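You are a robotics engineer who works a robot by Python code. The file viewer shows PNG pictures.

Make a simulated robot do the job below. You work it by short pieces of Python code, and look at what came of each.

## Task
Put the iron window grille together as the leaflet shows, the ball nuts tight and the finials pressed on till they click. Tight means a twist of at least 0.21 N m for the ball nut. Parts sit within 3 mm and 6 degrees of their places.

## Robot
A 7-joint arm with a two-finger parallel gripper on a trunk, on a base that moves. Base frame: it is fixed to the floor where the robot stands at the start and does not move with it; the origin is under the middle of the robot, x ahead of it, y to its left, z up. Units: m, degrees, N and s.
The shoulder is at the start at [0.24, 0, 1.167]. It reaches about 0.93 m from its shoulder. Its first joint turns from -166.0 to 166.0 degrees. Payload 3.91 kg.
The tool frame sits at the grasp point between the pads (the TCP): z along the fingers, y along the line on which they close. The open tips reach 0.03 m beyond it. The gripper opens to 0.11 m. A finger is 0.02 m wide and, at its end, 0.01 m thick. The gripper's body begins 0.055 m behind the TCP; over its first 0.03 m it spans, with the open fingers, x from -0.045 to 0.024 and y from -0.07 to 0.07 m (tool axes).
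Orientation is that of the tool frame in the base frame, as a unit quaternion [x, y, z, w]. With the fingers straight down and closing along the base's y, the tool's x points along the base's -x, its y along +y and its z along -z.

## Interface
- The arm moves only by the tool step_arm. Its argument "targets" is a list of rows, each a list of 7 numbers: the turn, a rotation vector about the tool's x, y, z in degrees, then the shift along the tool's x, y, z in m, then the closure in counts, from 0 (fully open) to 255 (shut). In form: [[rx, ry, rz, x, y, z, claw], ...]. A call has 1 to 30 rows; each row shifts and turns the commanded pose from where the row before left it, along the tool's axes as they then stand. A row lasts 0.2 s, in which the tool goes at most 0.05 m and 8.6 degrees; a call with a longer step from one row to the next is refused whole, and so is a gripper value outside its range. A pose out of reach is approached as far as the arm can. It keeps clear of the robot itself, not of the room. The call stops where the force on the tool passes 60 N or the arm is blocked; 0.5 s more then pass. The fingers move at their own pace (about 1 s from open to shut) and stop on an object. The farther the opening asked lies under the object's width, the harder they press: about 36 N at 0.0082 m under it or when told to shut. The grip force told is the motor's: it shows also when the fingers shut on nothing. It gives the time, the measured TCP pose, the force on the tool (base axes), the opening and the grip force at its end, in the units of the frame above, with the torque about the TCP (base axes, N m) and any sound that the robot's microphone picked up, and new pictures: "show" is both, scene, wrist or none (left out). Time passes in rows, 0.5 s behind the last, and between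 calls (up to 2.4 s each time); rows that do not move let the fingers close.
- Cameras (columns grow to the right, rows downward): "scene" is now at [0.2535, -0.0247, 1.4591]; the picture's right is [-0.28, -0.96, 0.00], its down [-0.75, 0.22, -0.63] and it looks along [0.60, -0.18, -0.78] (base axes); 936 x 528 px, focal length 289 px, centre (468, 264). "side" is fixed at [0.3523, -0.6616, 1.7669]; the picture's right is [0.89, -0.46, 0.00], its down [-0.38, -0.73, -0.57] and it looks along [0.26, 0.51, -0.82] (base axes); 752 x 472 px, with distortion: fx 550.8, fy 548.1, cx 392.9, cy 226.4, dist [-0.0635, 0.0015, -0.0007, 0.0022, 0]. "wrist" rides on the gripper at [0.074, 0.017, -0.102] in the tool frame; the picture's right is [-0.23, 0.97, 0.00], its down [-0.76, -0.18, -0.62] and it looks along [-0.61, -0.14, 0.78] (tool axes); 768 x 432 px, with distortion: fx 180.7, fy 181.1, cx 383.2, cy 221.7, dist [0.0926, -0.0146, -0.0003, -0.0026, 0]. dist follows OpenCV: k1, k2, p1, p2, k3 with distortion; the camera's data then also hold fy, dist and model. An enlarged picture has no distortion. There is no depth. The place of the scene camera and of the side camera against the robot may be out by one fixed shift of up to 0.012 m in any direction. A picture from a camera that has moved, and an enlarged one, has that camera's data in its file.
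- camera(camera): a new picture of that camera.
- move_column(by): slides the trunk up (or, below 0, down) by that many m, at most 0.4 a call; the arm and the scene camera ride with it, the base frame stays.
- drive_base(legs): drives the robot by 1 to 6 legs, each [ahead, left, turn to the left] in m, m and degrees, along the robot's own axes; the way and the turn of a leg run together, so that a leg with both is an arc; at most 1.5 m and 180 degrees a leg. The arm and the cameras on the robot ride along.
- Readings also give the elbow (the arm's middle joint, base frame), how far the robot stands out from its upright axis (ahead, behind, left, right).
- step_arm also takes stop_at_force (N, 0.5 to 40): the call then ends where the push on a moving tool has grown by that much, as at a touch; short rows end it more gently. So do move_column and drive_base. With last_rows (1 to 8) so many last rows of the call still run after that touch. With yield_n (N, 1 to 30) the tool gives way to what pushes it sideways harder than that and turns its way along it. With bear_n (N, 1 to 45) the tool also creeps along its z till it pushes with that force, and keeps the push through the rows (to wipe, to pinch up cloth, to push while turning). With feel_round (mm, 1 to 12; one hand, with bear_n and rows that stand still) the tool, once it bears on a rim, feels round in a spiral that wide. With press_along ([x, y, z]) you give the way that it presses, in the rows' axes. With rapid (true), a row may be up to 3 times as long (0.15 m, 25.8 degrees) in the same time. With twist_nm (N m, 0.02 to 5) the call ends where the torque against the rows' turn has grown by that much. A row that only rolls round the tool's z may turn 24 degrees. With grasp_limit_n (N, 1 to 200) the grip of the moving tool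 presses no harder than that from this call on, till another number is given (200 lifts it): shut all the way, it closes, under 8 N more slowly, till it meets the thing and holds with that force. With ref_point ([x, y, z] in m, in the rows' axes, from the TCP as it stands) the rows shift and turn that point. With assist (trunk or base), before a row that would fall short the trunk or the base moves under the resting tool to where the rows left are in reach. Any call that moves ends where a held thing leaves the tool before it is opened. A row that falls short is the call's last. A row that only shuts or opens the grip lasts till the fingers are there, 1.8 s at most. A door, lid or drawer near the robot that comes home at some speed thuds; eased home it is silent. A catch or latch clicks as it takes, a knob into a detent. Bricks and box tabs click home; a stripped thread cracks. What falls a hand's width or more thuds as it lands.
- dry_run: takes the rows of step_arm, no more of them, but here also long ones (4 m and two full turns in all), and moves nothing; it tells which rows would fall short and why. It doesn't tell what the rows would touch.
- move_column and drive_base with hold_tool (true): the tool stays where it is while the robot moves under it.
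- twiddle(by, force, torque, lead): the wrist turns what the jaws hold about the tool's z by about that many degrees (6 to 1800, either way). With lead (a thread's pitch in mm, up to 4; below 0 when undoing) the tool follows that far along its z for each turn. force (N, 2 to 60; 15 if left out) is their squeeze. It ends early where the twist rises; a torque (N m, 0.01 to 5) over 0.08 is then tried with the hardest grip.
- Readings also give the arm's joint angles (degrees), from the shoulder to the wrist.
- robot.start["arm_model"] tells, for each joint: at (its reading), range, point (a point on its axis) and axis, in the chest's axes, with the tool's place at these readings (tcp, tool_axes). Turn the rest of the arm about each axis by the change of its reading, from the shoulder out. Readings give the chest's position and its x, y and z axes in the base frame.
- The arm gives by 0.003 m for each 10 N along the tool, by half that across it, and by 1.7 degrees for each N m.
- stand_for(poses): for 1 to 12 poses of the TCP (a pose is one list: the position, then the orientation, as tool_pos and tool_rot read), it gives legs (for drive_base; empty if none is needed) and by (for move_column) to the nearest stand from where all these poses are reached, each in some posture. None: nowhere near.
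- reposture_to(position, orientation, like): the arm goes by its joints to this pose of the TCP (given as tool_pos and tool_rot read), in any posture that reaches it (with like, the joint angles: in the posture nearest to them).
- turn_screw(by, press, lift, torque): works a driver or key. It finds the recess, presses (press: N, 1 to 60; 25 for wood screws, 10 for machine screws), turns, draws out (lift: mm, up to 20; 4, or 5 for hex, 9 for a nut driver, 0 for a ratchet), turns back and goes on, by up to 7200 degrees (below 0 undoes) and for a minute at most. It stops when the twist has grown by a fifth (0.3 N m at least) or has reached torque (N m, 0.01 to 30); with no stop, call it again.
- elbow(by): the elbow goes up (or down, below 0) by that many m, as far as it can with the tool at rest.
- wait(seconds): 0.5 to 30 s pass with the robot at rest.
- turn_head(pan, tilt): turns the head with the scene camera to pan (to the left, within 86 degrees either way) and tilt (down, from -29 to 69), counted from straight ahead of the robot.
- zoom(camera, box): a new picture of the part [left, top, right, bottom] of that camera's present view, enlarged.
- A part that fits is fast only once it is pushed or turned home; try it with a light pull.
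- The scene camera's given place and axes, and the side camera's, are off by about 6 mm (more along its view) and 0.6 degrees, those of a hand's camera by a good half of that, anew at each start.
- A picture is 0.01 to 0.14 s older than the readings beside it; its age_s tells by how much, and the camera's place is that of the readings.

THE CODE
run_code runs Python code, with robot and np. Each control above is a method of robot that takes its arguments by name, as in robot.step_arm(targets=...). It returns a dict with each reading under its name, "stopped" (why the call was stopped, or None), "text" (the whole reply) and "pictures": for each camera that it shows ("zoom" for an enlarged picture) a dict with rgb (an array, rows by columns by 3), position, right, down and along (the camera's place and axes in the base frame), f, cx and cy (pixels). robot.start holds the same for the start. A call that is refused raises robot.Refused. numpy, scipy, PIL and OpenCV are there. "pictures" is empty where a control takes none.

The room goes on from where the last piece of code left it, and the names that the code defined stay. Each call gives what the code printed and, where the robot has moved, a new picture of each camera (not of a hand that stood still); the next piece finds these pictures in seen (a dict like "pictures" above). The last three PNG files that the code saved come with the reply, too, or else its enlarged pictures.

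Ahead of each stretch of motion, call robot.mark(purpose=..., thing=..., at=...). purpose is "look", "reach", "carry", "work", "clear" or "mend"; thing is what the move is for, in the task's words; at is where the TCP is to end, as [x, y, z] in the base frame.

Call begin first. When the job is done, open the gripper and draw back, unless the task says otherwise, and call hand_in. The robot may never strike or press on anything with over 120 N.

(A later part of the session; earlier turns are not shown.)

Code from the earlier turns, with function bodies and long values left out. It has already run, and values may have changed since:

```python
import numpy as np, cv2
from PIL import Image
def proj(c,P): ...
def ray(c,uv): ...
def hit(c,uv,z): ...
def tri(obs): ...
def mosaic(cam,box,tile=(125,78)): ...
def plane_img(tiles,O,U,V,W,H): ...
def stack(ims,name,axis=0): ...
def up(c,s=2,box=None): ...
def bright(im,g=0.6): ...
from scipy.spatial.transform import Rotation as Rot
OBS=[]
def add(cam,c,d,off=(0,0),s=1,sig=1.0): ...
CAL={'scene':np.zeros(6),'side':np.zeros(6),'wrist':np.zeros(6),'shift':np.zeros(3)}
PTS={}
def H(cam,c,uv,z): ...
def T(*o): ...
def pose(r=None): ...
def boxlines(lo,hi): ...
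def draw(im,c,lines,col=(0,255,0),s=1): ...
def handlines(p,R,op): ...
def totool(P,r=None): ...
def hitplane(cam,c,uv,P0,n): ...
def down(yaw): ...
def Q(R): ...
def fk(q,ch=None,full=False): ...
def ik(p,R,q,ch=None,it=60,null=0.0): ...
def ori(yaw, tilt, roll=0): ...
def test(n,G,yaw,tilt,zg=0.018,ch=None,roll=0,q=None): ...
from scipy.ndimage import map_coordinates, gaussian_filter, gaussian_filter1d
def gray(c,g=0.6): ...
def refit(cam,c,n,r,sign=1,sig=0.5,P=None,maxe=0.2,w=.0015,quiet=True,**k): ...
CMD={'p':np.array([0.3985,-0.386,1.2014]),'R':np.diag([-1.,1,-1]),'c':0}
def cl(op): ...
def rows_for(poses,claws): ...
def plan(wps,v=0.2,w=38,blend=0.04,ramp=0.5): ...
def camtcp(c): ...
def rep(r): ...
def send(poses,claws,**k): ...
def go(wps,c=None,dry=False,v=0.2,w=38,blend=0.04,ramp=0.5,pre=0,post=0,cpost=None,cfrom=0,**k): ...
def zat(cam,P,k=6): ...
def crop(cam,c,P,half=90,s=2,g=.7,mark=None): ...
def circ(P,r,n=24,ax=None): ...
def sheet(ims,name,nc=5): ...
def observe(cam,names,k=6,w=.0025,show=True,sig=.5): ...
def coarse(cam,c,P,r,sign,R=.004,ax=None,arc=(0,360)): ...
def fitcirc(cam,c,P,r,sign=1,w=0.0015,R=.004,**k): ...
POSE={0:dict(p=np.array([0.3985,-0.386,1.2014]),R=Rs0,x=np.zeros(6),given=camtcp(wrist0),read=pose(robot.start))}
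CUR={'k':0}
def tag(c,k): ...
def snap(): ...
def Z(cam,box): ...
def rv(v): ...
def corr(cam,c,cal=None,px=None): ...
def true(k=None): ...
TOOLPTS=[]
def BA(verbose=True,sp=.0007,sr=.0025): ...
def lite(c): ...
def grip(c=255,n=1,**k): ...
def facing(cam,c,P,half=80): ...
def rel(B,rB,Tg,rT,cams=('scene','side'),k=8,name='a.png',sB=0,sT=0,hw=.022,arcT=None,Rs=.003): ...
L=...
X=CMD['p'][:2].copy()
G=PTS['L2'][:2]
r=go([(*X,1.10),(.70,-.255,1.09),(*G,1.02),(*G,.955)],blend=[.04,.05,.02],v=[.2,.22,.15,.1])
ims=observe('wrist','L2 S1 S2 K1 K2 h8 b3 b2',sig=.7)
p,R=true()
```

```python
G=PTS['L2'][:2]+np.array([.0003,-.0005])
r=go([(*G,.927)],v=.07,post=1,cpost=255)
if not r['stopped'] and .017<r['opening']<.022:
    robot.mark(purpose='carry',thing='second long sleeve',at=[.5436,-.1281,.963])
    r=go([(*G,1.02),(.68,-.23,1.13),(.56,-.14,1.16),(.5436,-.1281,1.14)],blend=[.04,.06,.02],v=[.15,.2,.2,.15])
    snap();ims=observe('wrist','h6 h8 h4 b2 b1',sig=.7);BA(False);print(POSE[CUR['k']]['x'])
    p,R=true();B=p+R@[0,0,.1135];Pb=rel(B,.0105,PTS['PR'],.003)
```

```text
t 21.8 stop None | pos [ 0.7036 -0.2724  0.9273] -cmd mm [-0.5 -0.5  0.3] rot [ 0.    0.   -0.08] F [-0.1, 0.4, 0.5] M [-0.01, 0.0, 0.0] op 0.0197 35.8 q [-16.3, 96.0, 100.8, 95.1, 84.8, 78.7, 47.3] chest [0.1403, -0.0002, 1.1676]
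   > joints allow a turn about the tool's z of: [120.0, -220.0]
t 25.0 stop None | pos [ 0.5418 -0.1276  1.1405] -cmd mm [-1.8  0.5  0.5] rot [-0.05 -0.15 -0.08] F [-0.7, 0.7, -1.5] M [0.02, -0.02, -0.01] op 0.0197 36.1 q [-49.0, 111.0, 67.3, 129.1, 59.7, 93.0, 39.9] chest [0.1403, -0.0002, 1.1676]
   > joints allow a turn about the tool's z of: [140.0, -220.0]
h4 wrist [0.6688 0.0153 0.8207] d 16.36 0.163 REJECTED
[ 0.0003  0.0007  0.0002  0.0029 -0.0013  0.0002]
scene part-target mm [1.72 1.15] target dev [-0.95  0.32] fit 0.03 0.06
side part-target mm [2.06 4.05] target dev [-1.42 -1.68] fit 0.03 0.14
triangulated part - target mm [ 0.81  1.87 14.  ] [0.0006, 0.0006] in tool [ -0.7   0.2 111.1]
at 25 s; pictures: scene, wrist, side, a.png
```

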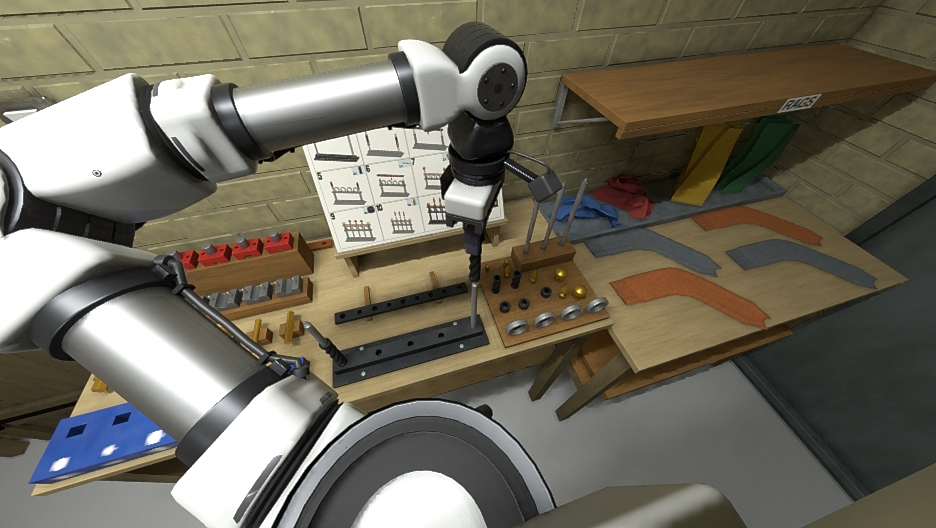

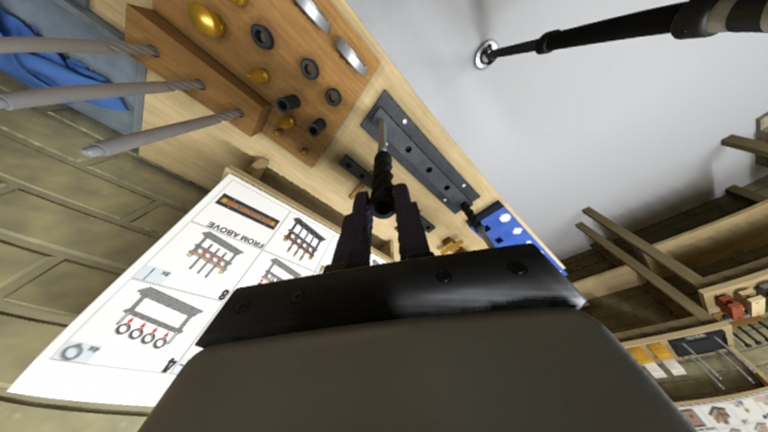

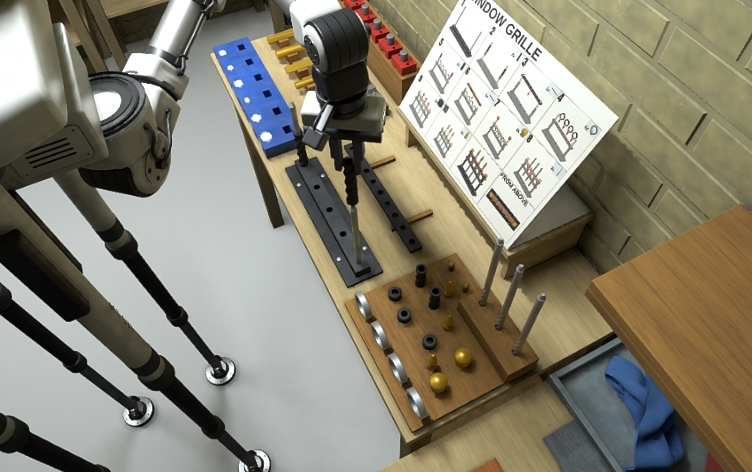

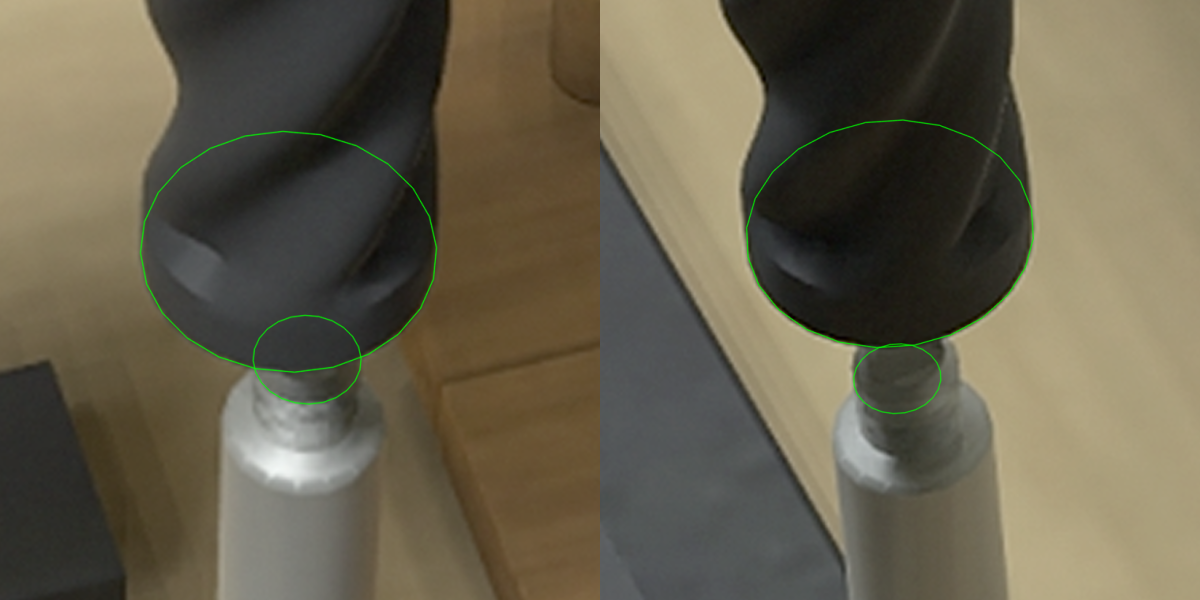

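```python
def lateral(cam,c,P,r,zs,w=.004):
    # sideways offset (seen from the camera) of an upright cylinder of radius r near P, at the heights zs
    cc=corr(cam,c);G=gray(c);d=np.array(P)-cc['position'];n=np.array([-d[1],d[0],0]);n/=np.linalg.norm(n)
    s=np.arange(-r-w-.001,r+w+.001,.00005);g=0
    for z in zs:
        uv=proj(cc,np.array([P[0],P[1],z])+s[:,None]*n)-.5
        I=np.stack([map_coordinates(bright(c['rgb'],.6)[...,k].astype(float),[uv[:,1],uv[:,0]],order=1,mode='nearest') for k in range(3)])
        g=g+np.linalg.norm(gaussian_filter1d(I,3,axis=1,order=1),axis=0)
    o=np.arange(-w,w,.00005);best=None
    for rr in r+np.arange(-.0004,.00041,.00005):
        sc=np.sqrt(np.interp(o-rr,s,g))+np.sqrt(np.interp(o+rr,s,g));k=sc.argmax()
        if best is None or sc[k]>best[0]: best=(sc[k],o[k],rr)
    return best[1],n,best[2]
def rel2(B,rB,zB,Tg,rT,zT,cams=('scene','side'),k=8,name='a.png',hw=.025):
    A=[];b=[];ims=[]
    for cam in cams:
        mid=np.array([Tg[0],Tg[1],(np.mean(zB)+np.mean(zT))/2]);c=zat(cam,mid,k if cam!='wrist' else 5)
        ob,n,rb=lateral(cam,c,B,rB,zB);ot,n2,rt=lateral(cam,c,Tg,rT,zT)
        dd=ob-ot+n[:2]@(np.array(B)[:2]-np.array(Tg)[:2]);A.append(n[:2]);b.append(dd)
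        print(cam,'n',n[:2].round(2),'part-target %.2f mm'%(dd*1000),'target dev %.2f'%(ot*1000),'d %.1f %.1f'%(rb*2000,rt*2000))
        L=[(np.r_[P[:2],min(zs)]+n*(o+s*r_),np.r_[P[:2],max(zs)]+n*(o+s*r_)) for P,zs,o,r_ in [(B,zB,ob,rb),(Tg,zT,ot,rt)] for s in(1,-1)]
        half=int(c['f']*hw/((mid-c['position'])@c['along']))
        ims.append(cv2.resize(crop(cam,c,mid,half,4,mark=L),(450,450),interpolation=cv2.INTER_AREA))
    sheet(ims,name,len(ims));d=np.linalg.lstsq(np.array(A),np.array(b),rcond=None)[0];print('offset mm',(d*1000).round(2));return d
d=rel2(B,.0105,B[2]+np.linspace(.001,.004,4),PTS['PR'],.006,np.linspace(.992,1.002,6))
```

```text
scene n [0.33 0.94] part-target 1.61 mm target dev 0.05 d 20.8 11.9
side n [-0.94  0.35] part-target 0.26 mm target dev -0.05 d 20.9 11.8
offset mm [0.32 1.59]
at 25 s; pictures: a.png
```

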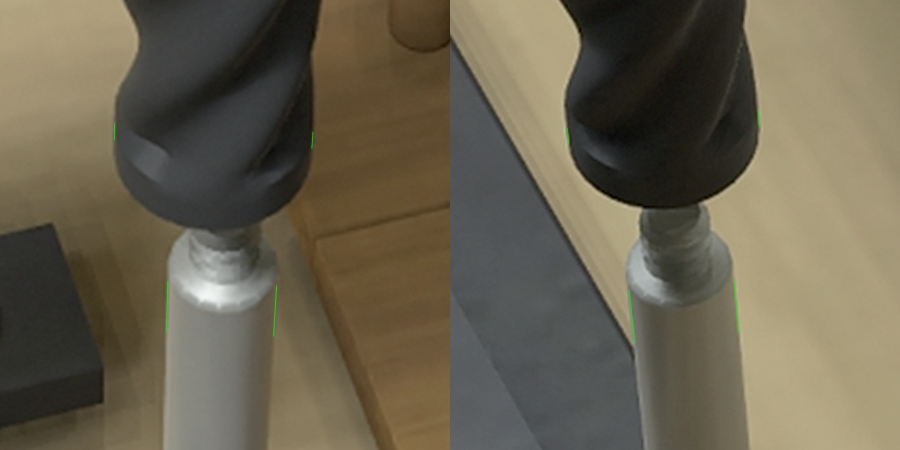

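```python
X=CMD['p'][:2]-np.array([.0003,.0013])
r=go([(*X,1.132),(*X,1.108)],v=.025,ramp=.2,blend=.002,stop_at_force=8)
if not r['stopped']:
    r=go([(*X,.963)],v=.09)
    if not r['stopped'] and np.linalg.norm(r['ft_force'])<8:
        robot.mark(purpose='clear',thing='second long sleeve',at=[*X,1.07])
        grip(cl(.046))
        G=PTS['h4'][:2]
        robot.mark(purpose='reach',thing='middle rail',at=[*G,.837])
        r=go([(*X,1.09),((.655,0.005,1.05),ori(90,0)),(*G,.875)],blend=[.04,.05],v=[.2,.2,.15])
        snap();ims=observe('wrist','h4 h6 h8 h2 b3 b2',sig=.7)+observe('side','PL PR');sheet(ims,'a.png',8);BA();p,R=true();print(R.T@(PTS['h4']-p))
```

```text
t 27.0 stop None | pos [ 0.5413 -0.1281  1.1077] -cmd mm [-2.   1.3 -0.3] rot [-0.1  -0.05  0.03] F [0.2, 0.3, -1.1] M [0.0, 0.04, -0.03] op 0.0197 36.2 q [-48.6, 109.2, 71.6, 131.8, 63.7, 90.0, 38.6] chest [0.1404, -0.0003, 1.1676]
   > joints allow a turn about the tool's z of: [140.0, -210.0]
t 29.5 stop None | pos [ 0.5419 -0.1274  0.9611] -cmd mm [-1.4  2.  -1.9] rot [-0.1  -0.05  0.03] F [0.4, -0.6, -1.9] M [0.0, 0.03, 0.01] op 0.0195 35.5 q [-45.5, 101.2, 94.5, 137.3, 85.7, 78.7, 34.0] chest [0.1403, -0.0003, 1.1676]
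   > joints allow a turn about the tool's z of: [130.0, -210.0]
t 30.5 stop None | pos [ 0.542  -0.1274  0.9611] -cmd mm [-1.3  2.  -1.9] rot [-0.1  -0.05  0.03] F [-0.5, 0.3, 0.0] M [0.02, -0.04, 0.02] op 0.0467 0.0 q [-45.4, 101.2, 94.5, 137.3, 85.7, 78.7, 34.0] chest [0.1403, -0.0002, 1.1676]
   > mean force: [0.06, 0.34, -0.8]
   > joints allow a turn about the tool's z of: [130.0, -210.0]
t 34.1 stop None | pos [0.6624 0.0199 0.8726] -cmd mm [-1.3  2.2 -2.4] rot [0.   0.16 0.08] F [-0.1, -0.4, -0.1] M [-0.04, 0.01, -0.02] op 0.0467 0.0 q [-59.9, 93.5, 106.0, 117.7, 94.4, 74.2, 32.0] chest [0.1403, -0.0002, 1.1676]
   > joints allow a turn about the tool's z of: [140.0, -210.0]
h8 wrist out of view
scene [ 0.  -1.  10.9] [-0.44  0.3  -0.19]
side [-3.9  1.9 -1.2] [ 0.22 -0.1  -0.04]
wrist [ 0.7 -2.1 -1.5] [-0.18 -0.08  0.12]
shift [-2.1 -1.1 -4.5] []
pose 2 [ 0.  -1.5  0.5] [-0.04  0.01  0.01] | cam [-2.3 -0.7  1. ] [-0.07 -0.02 -0.04] | read [-2.6 -0.2  1. ]
pose 3 [-0.2 -0.6  1. ] [-0.17 -0.02 -0.06] | cam [-2.1  0.6  3.6] [-0.14 -0.07 -0.12] | read [-1.3  0.9  1.9]
pose 4 [ 0.2 -0.8 -0.1] [-0.01 -0.03 -0.02] | cam [-1.9 -0.4  0.8] [-0.08 -0.05 -0.05] | read [-1.8 -0.1  1.3]
pose 5 [-0.7  0.8 -0.3] [ 0.02  0.01 -0.02] | cam [-2.8  1.8  0.9] [ 0.06 -0.1   0.04] | read [-2.8  2.9 -0.3]
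pose 6 [0.3 0.6 0.4] [ 0.14 -0.08 -0.  ] | cam [-1.2  2.4  2.1] [ 0.01 -0.13 -0.1 ] | read [-1.8  0.5  0.5]
pose 7 [ 0.4  1.6 -1.5] [0.04 0.01 0.07] | cam [-1.3  2.8 -0.4] [0.12 0.14 0.02] | read [-1.3  2.2 -2.4]
rms 1.66 [('wrist', 6, 'h6', array([ -5.6, -18.3]))]
[0.0022 0.0006 0.052 ]
at 34 s; pictures: scene, wrist, side, a.png
```

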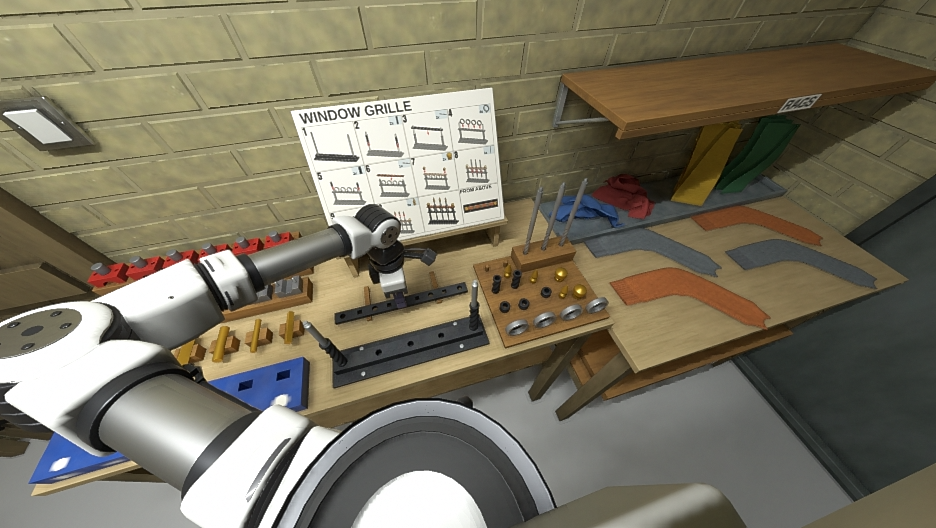

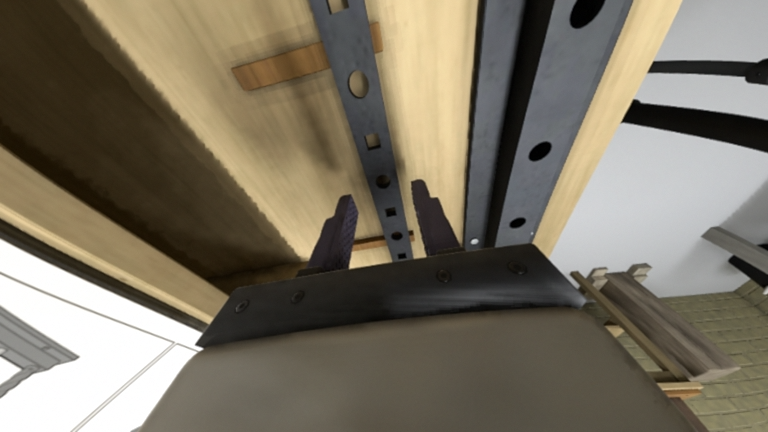

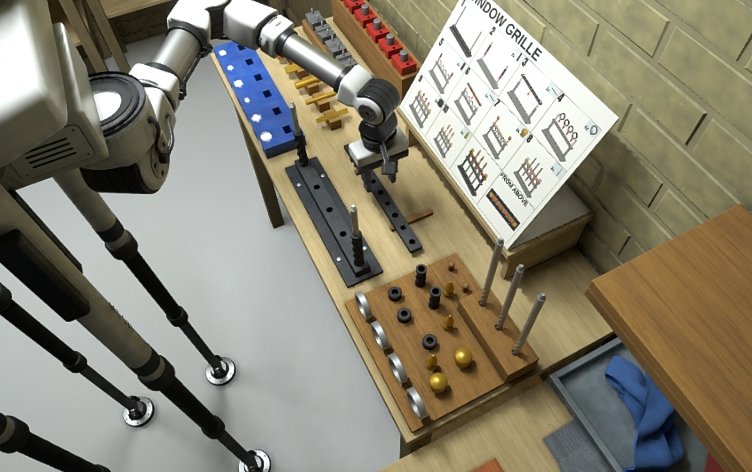

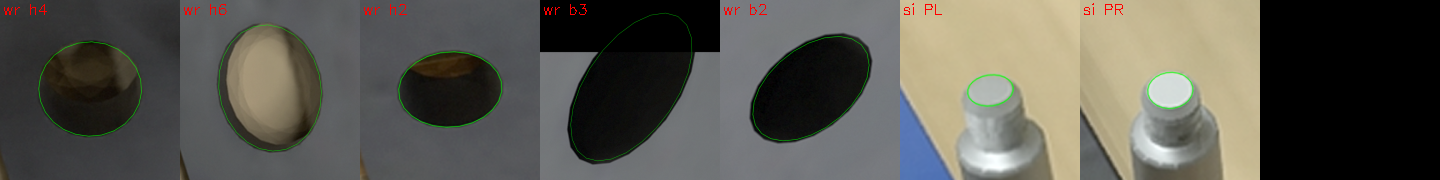

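```python
OBS[:]=[o for o in OBS if not(o[0]=='wrist' and (o[1].get('k'),o[2]) in ((6,'h6'),(7,'b3')))]
BR_=np.array([-.002,.001,.0002]);BC_=np.array([-.0018,.001,.001])
def prior(P):
    return np.r_[.5*(P['read'][0]-P['p']-BR_)+.5*(P['given'][0]-P['p']-BC_),.5*Rot.from_matrix(P['given'][1]@P['R'].T).as_rotvec()+.5*Rot.from_matrix(P['read'][1]@P['R'].T).as_rotvec()]
_snap=snap
def snap():
    k=CUR['k'];_snap()
    if CUR['k']!=k: POSE[CUR['k']]['x']=prior(POSE[CUR['k']])
def BA(verbose=True,sp=.0005,sr=.002):
    from collections import Counter
    cnt=Counter(o[2] for o in OBS)
    names=[n for n in cnt if cnt[n]>1];obs=[o for o in OBS if o[2] in names]
    ks=sorted({o[1].get('k',0) for o in obs if o[0]=='wrist'}|{o[2] for o in TOOLPTS})
    x0=np.concatenate([CAL['scene'],CAL['side'],CAL['wrist'],CAL['shift']]+[POSE[k]['x'] for k in ks]+[PTS[n] if n in PTS else tri([(corr(o[0],o[1]),o[3]) for o in obs if o[2]==n])[0] for n in names])
    ki={k:21+6*i for i,k in enumerate(ks)};n0=21+6*len(ks);idx={n:n0+3*i for i,n in enumerate(names)}
    mu=np.concatenate([np.zeros(21)]+[prior(POSE[k]) if k else np.zeros(6) for k in ks])
    groups={}
    for o in obs: groups.setdefault((o[0],o[1].get('k',0) if o[0]=='wrist' else tuple(np.r_[o[1]['position'],o[1]['along']])),[]).append(o)
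    GG=[(cam,k,g,np.array([idx[o[2]] for o in g]),np.array([[(o[3][0]-o[1]['cx'])/o[1]['f'],(o[3][1]-o[1]['cy'])/o[1]['f']] for o in g]),np.array([o[1]['f']/o[4] for o in g])) for (cam,k),g in groups.items()]
    sg=np.array([.004,.004,.007,.007,.007,.007]*2+[.002,.002,.003,.004,.004,.004]+[.005]*3+([sp]*3+[sr]*3)*len(ks))
    def res(x,det=False):
        cal=dict(scene=x[:6],side=x[6:12],wrist=x[12:18],shift=x[18:21]);r=[(x[:n0]-mu)/sg];D=[]
        for cam,k,g,ii,xy,wt in GG:
            c=corr(cam,g[0][1],cal,x[ki[k]:ki[k]+6] if cam=='wrist' else None)
            P=x[ii[:,None]+np.arange(3)]-c['position'];e=(np.c_[P@c['right'],P@c['down']]/(P@c['along'])[:,None]-xy)*wt[:,None]
            r.append(e.ravel())
            if det: D+=[(cam,k if cam=='wrist' else '',o[2],ee.round(1)) for o,ee in zip(g,e)]
        for cam,c,k,X,uv,s in TOOLPTS:
            px=x[ki[k]:ki[k]+6];P=POSE[k];e=(proj(corr(cam,c,cal,px),P['p']+px[:3]+rv(px[3:])@P['R']@X)-uv)/s;r.append(e)
            if det: D.append((cam,k,'tool',e.round(1)))
        return D if det else np.concatenate(r)
    x=x0.copy()
    for it in range(6):
        r=res(x);J=np.stack([(res(x+1e-6*e)-r)/1e-6 for e in np.eye(len(x))],1)
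        w=1/np.sqrt(1+(r/2)**2);w[:n0]=1;dx=np.linalg.lstsq(J*w[:,None],-r*w,rcond=None)[0];x+=dx
        if np.abs(dx).max()<2e-5: break
    CAL.update(scene=x[:6],side=x[6:12],wrist=x[12:18],shift=x[18:21])
    for k in ks: POSE[k]['x']=x[ki[k]:ki[k]+6].copy()
    for n in names: PTS[n]=x[idx[n]:idx[n]+3].copy()
    if verbose:
        for k,v in CAL.items(): print(k,(v[:3]*1000).round(1),np.degrees(v[3:]).round(2))
        for k in ks[-8:]:
            P=POSE[k];m=prior(P);print('pose',k,(P['x'][:3]*1000).round(1),np.degrees(P['x'][3:]).round(2),'| prior',(m[:3]*1000).round(1),np.degrees(m[3:]).round(2))
        D=res(x,True);print('rms',np.sqrt(np.mean([d[3]@d[3] for d in D])).round(2),[d for d in D if np.abs(d[3]).max()>3])
BA()
for n in 'S1 S2 PL PR b1 b2 b3 h0 h2 h4 h6 h8'.split(): print(n,PTS[n])
def err(): return true()[0]-CMD['p']
G=PTS['h4']-err();G[2]+=.0175;print(G)
r=go([(G[0],G[1],.86),G],v=.07,post=1,cpost=255,blend=.005)
```

```text
scene [-0.1 -1.2 10.6] [-0.47  0.29 -0.15]
side [-3.7  2.1 -1.3] [ 0.24 -0.13  0.  ]
wrist [ 0.3 -2.1 -1.5] [-0.18  0.04  0.2 ]
shift [-1.9 -1.3 -4.4] []
pose 0 [ 0.3 -0.1  0.2] [-0.06 -0.08 -0.01] | prior [ 0.8 -0.5 -0.6] [ 0. -0. -0.]
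pose 1 [-0.2 -0.1 -0.3] [-0.15 -0.01 -0.01] | prior [ 0.6  0.1 -0.1] [-0.14  0.01 -0.01]
pose 2 [-0.1 -1.4  0.5] [-0.1  -0.06 -0.03] | prior [-0.5 -1.5  0.4] [-0.09 -0.03 -0.01]
pose 3 [ 0.  -0.7  2. ] [-0.18 -0.05 -0.1 ] | prior [ 0.2 -0.2  2.2] [-0.15 -0.14 -0.12]
pose 4 [ 0.2 -0.6  0.3] [-0.05 -0.09 -0.05] | prior [ 0.  -1.3  0.4] [-0.09 -0.05 -0.07]
pose 5 [-0.8  0.9 -0.4] [-0.03 -0.09 -0.05] | prior [-0.9  1.4 -0.3] [ 0.01 -0.13 -0.02]
pose 6 [0.4 0.8 0.7] [ 0.05 -0.13 -0.05] | prior [0.4 0.5 0.7] [-0.02 -0.14 -0.09]
pose 7 [ 0.6  1.7 -1.7] [0.09 0.15 0.06] | prior [ 0.6  1.5 -2. ] [0.06 0.15 0.05]
rms 0.54 []
S1 [ 0.6335 -0.2177  0.8697]
S2 [ 0.6334 -0.2717  0.8698]
PL [0.5435 0.1631 1.0155]
PR [ 0.5435 -0.1285  1.0155]
b1 [0.5436 0.0873 0.8316]
b2 [0.5436 0.0173 0.8316]
b3 [ 0.5436 -0.0527  0.8316]
h0 [0.6636 0.1631 0.8215]
h2 [0.6636 0.0872 0.8215]
h4 [0.6636 0.0172 0.8215]
h6 [ 0.6635 -0.0528  0.8217]
h8 [ 0.6635 -0.1288  0.8217]
[0.663  0.0155 0.8407]
t 36.3 stop None | pos [0.6631 0.0162 0.8403] -cmd mm [ 0.1  0.7 -0.4] rot [0.   0.16 0.08] F [0.8, -0.2, 0.0] M [0.04, 0.08, 0.02] op 0.0282 36.1 q [-58.5, 91.0, 109.6, 116.2, 98.0, 72.0, 31.3] chest [0.1403, -0.0002, 1.1676]
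   > joints allow a turn about the tool's z of: [140.0, -220.0]
at 36 s; pictures: scene, wrist, side
```

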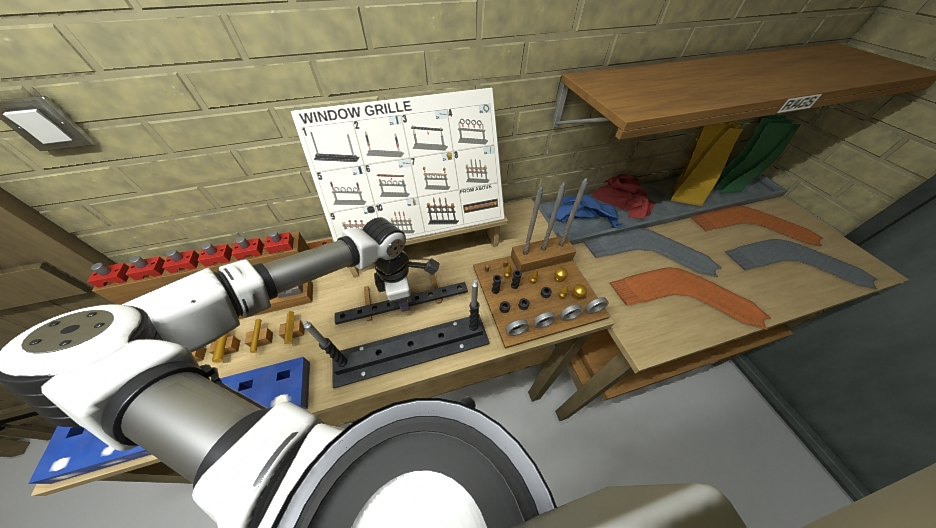

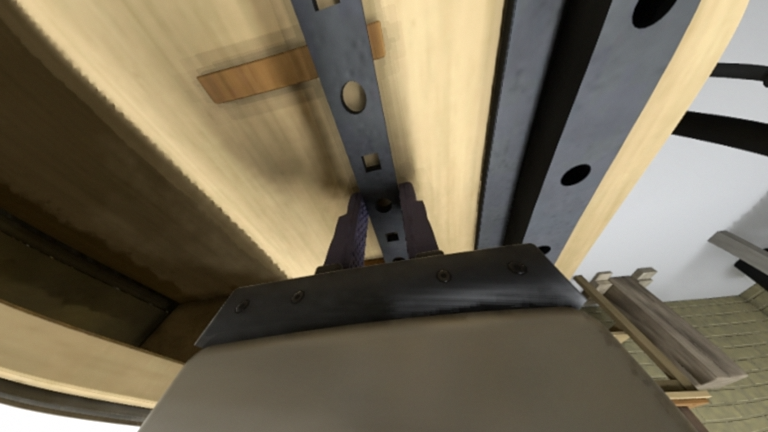

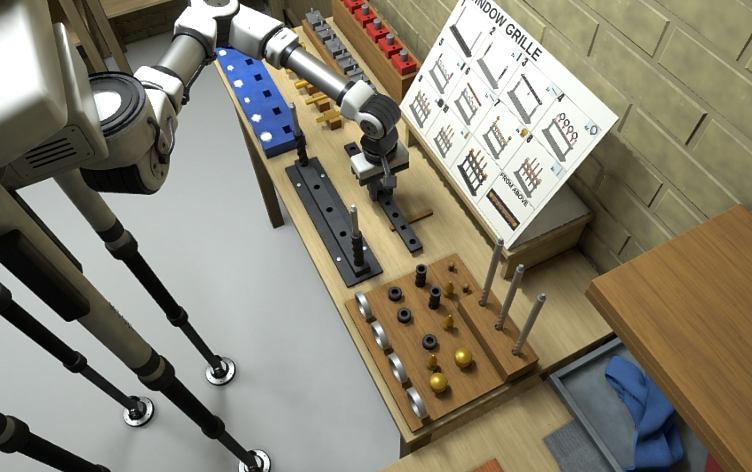

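```python
robot.mark(purpose='carry',thing='middle rail',at=[.5436,.0173,.957])
G=CMD['p'].copy()
r=go([(G[0],G[1],.97),(.62,.0168,1.075),(.5436,.0168,1.07),(.5436,.0168,1.049)],blend=[.06,.04,.012],v=[.15,.18,.15,.08],post=3)
snap();ims=observe('wrist','b3',sig=.7)
p,R=true();print(err())
def locate(P,r,sign=0,cams=('scene','side'),k=8,Rs=.004,label=''):
    ob=[];ims=[]
    for cam in cams:
        c=zat(cam,P,k if cam!='wrist' else 6)
        if c is None: continue
        Pf,rf,e,uv=fitcirc(cam,c,P,r,sign,R=Rs);ob.append((corr(cam,c),uv))
        half=int(c['f']*(r+.012)/((P-c['position'])@c['along']))
        im=cv2.resize(crop(cam,c,Pf,half,3,mark=circ(Pf,rf)),(280,280),interpolation=cv2.INTER_AREA);cv2.putText(im,cam+' '+label,(2,14),0,.5,(255,0,0),1);ims.append(im)
        print(label,cam,Pf,'d %.1f'%(rf*2000),round(e,2))
    X,e=tri(ob) if len(ob)>1 else (Pf,0)
    print(label,'=>',X,e);return X,ims
XL,i1=locate(p+R@[-.146,0,.018],.0069,label='L');XR,i2=locate(p+R@[.146,0,.018],.0069,label='R')
sheet(i1+i2,'a.png',4)
```

```text
t 39.8 stop None | pos [0.5412 0.0178 1.0492] -cmd mm [-2.4  1.   0.2] rot [0.   0.16 0.08] F [-0.2, 0.5, -6.3] M [-0.01, -0.03, -0.02] op 0.0282 36.1 q [-76.4, 106.1, 78.8, 139.6, 71.1, 84.9, 26.0] chest [0.1396, 0.0008, 1.1676]
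   > mean force: [-0.2, 0.09, -6.38]
   > joints allow a turn about the tool's z of: [150.0, -60.0]
[ 0.0003 -0.     -0.0007]
L scene [0.5434 0.1644 1.0303] d 13.8 0.03
L side [0.5464 0.1588 1.0303] d 13.3 0.21
L => [0.5488 0.168  1.0222] [0.0001, 0.0001]
R scene [ 0.5434 -0.1271  1.0302] d 13.8 0.03
R side [ 0.5439 -0.1273  1.0302] d 13.8 0.03
R => [ 0.5439 -0.1271  1.0298] [0.0002, 0.0002]
at 40 s; pictures: scene, wrist, side, a.png
```

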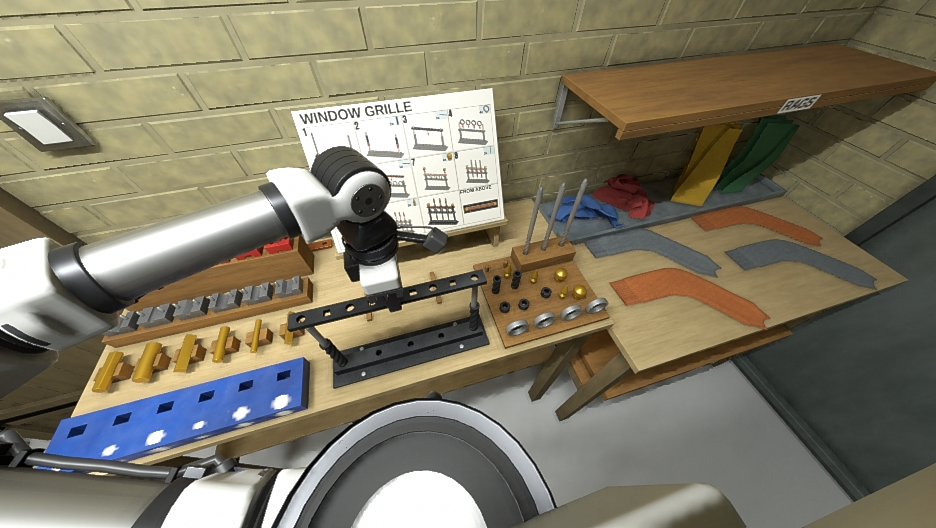

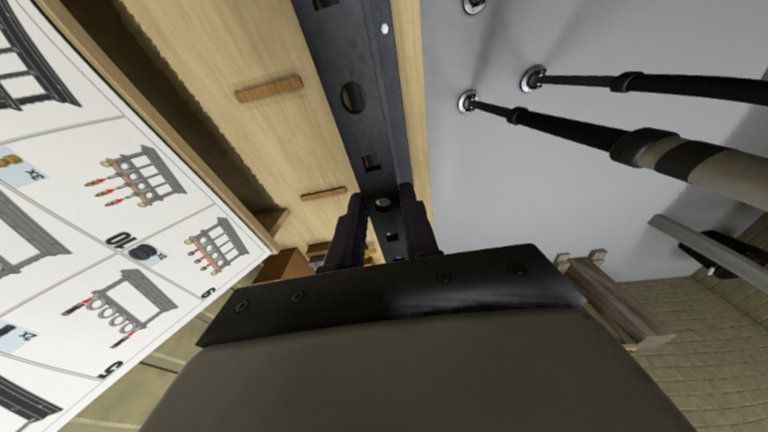

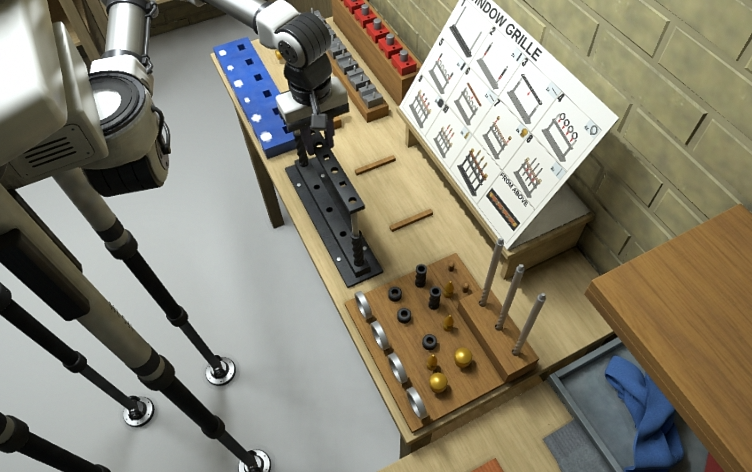

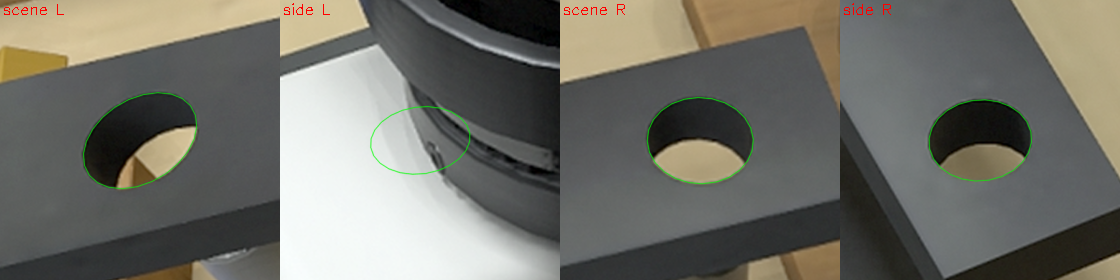

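```python
OBS[:]=[o for o in OBS if not(o[0]=='wrist' and o[1].get('k')==CUR['k'])]
X=CMD['p'][:2]-np.array([.0002,.0013])
r=go([(*X,1.044),(*X,1.018)],v=.025,ramp=.2,blend=.002,stop_at_force=8)
if not r['stopped']:
    r=go([(*X,.966)],v=.06)
    if not r['stopped'] and np.linalg.norm(r['ft_force'])<12:
        r=go([(*X,.955)],v=.015,ramp=.2,stop_at_force=5)
```

```text
t 41.8 stop None | pos [0.5422 0.0165 1.0177] -cmd mm [-1.2  1.  -0.3] rot [0.   0.16 0.08] F [0.6, 0.3, -6.3] M [0.02, -0.02, 0.05] op 0.0282 35.9 q [-75.4, 104.5, 84.2, 140.8, 76.3, 82.4, 24.7] chest [0.1397, 0.0008, 1.1676]
   > joints allow a turn about the tool's z of: [150.0, -100.0]
t 43.5 stop None | pos [0.5422 0.0162 0.9656] -cmd mm [-1.2  0.7 -0.4] rot [0.   0.16 0.08] F [-0.3, 0.0, -6.2] M [0.0, 0.02, -0.04] op 0.0282 36.4 q [-73.6, 101.6, 93.7, 141.6, 85.5, 78.7, 22.7] chest [0.1397, 0.0008, 1.1676]
   > joints allow a turn about the tool's z of: [150.0, -190.0]
t 45.0 stop stopped in row 5: the force on the tool changed by as much as was asked; the commanded pose now lies on the row's line, as far along as the tool got | pos [0.5423 0.0173 0.9616] -cmd mm [-1.1  1.8  6.6] rot [0.   0.16 0.08] F [-0.1, 0.8, -5.6] M [0.03, -0.01, 0.02] op 0.0282 35.9 q [-73.6, 101.4, 94.4, 141.7, 86.3, 78.4, 22.6] chest [0.1394, 0.0008, 1.1676]
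   > joints allow a turn about the tool's z of: [150.0, -190.0]
   > stopped in row 5: the force on the tool changed by as much as was asked; the commanded pose now lies on the row's line, as far along as the tool got
at 45 s; pictures: scene, wrist, side
```

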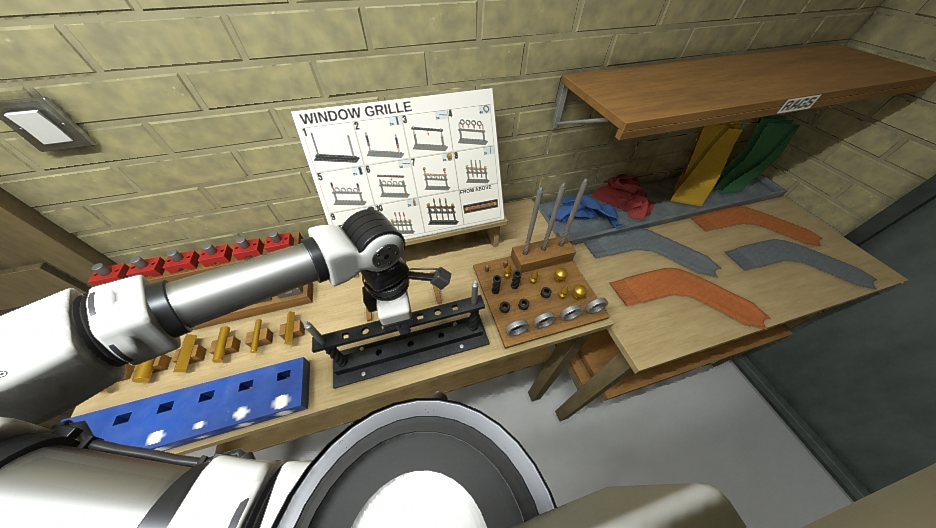

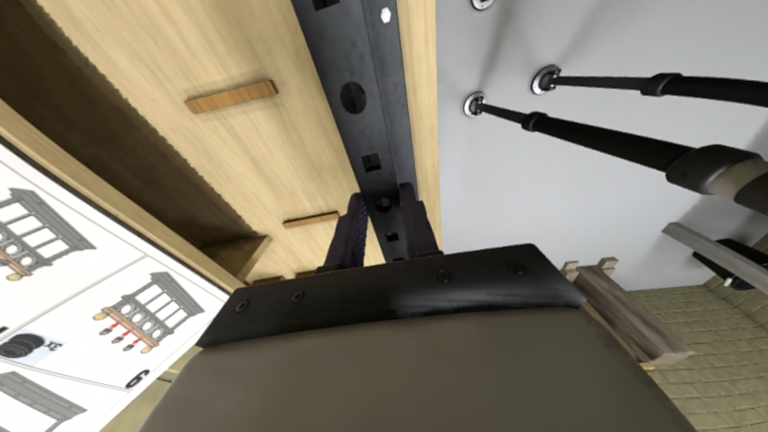

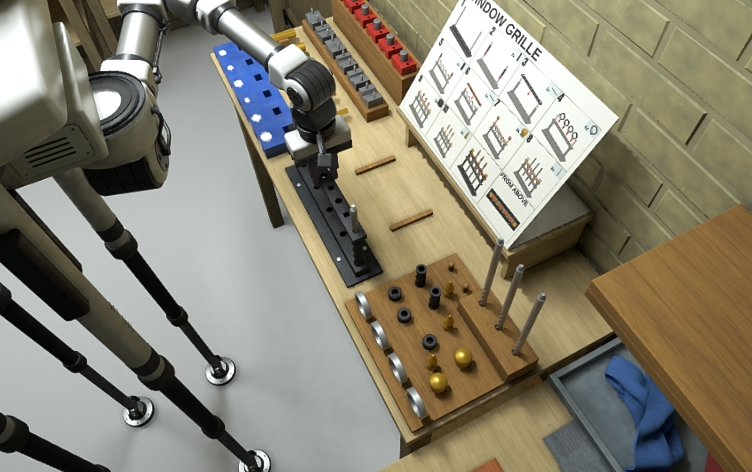

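```python
CMD['p']=np.array([*X,.9616]);CMD['R']=ori(90,0)
def send(poses,claws,**k):
    for i in range(0,len(poses),30):
        ps=poses[i:i+30];start=(CMD['p'].copy(),CMD['R'].copy())
        r=robot.step_arm(targets=rows_for(ps,claws[i:i+30]),**k)
        CMD['p'],CMD['R']=ps[-1][0].copy(),ps[-1][1].copy();CMD['c']=claws[i:i+30][-1]
        if r['stopped']:
            import re
            m=re.search(r'row (\d+)',r['stopped']);p,R=pose(r);p=p-BR_
            if m and "row's line" in r['stopped']:
                j=int(m.group(1))-1;al=[start]+ps;best=None
                for jj in range(max(0,j-3),min(j+1,len(ps))):
                    a,b=al[jj][0],al[jj+1][0];d=b-a
                    t=(p-a)@d/max(d@d,1e-12);q=a+np.clip(t,0,1)*d
                    if best is None or np.linalg.norm(q-p)<best[0]: best=(np.linalg.norm(q-p),a+(t if jj==max(0,j-3) and t<0 else np.clip(t,0,1))*d,al[jj][1])
                CMD['p'],CMD['R']=best[1],best[2].copy();CMD['c']=claws[i+min(j,len(ps)-1)]
            else: CMD['p'],CMD['R']=p,R
            rep(r);break
        rep(r)
    return r
snap()
XR,i2=locate(np.array([.5436,-.0527,.9415]),.0069,label='h6')
c1=zat('scene',np.array([.5436,.163,.94]),8);c2=zat('side',np.array([.5436,-.128,.94]),8)
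stack([cv2.resize(bright(c1['rgb']),(752,424)),bright(c2['rgb'])],'a.png')
c3=zat('side',np.array([.51,-.25,.84]),6);c4=zat('scene',np.array([.51,-.32,.84]),6)
Image.fromarray(up(c3,2)).save('b.png');Image.fromarray(up(c4,2)).save('c.png')
```

```text
h6 scene [ 0.544  -0.0528  0.9415] d 13.9 0.03
h6 side [ 0.5438 -0.0518  0.9415] d 13.8 0.04
h6 => [ 0.5434 -0.0527  0.9427] [0.0001, 0.0001]
at 45 s; pictures: a.png, b.png, c.png
```

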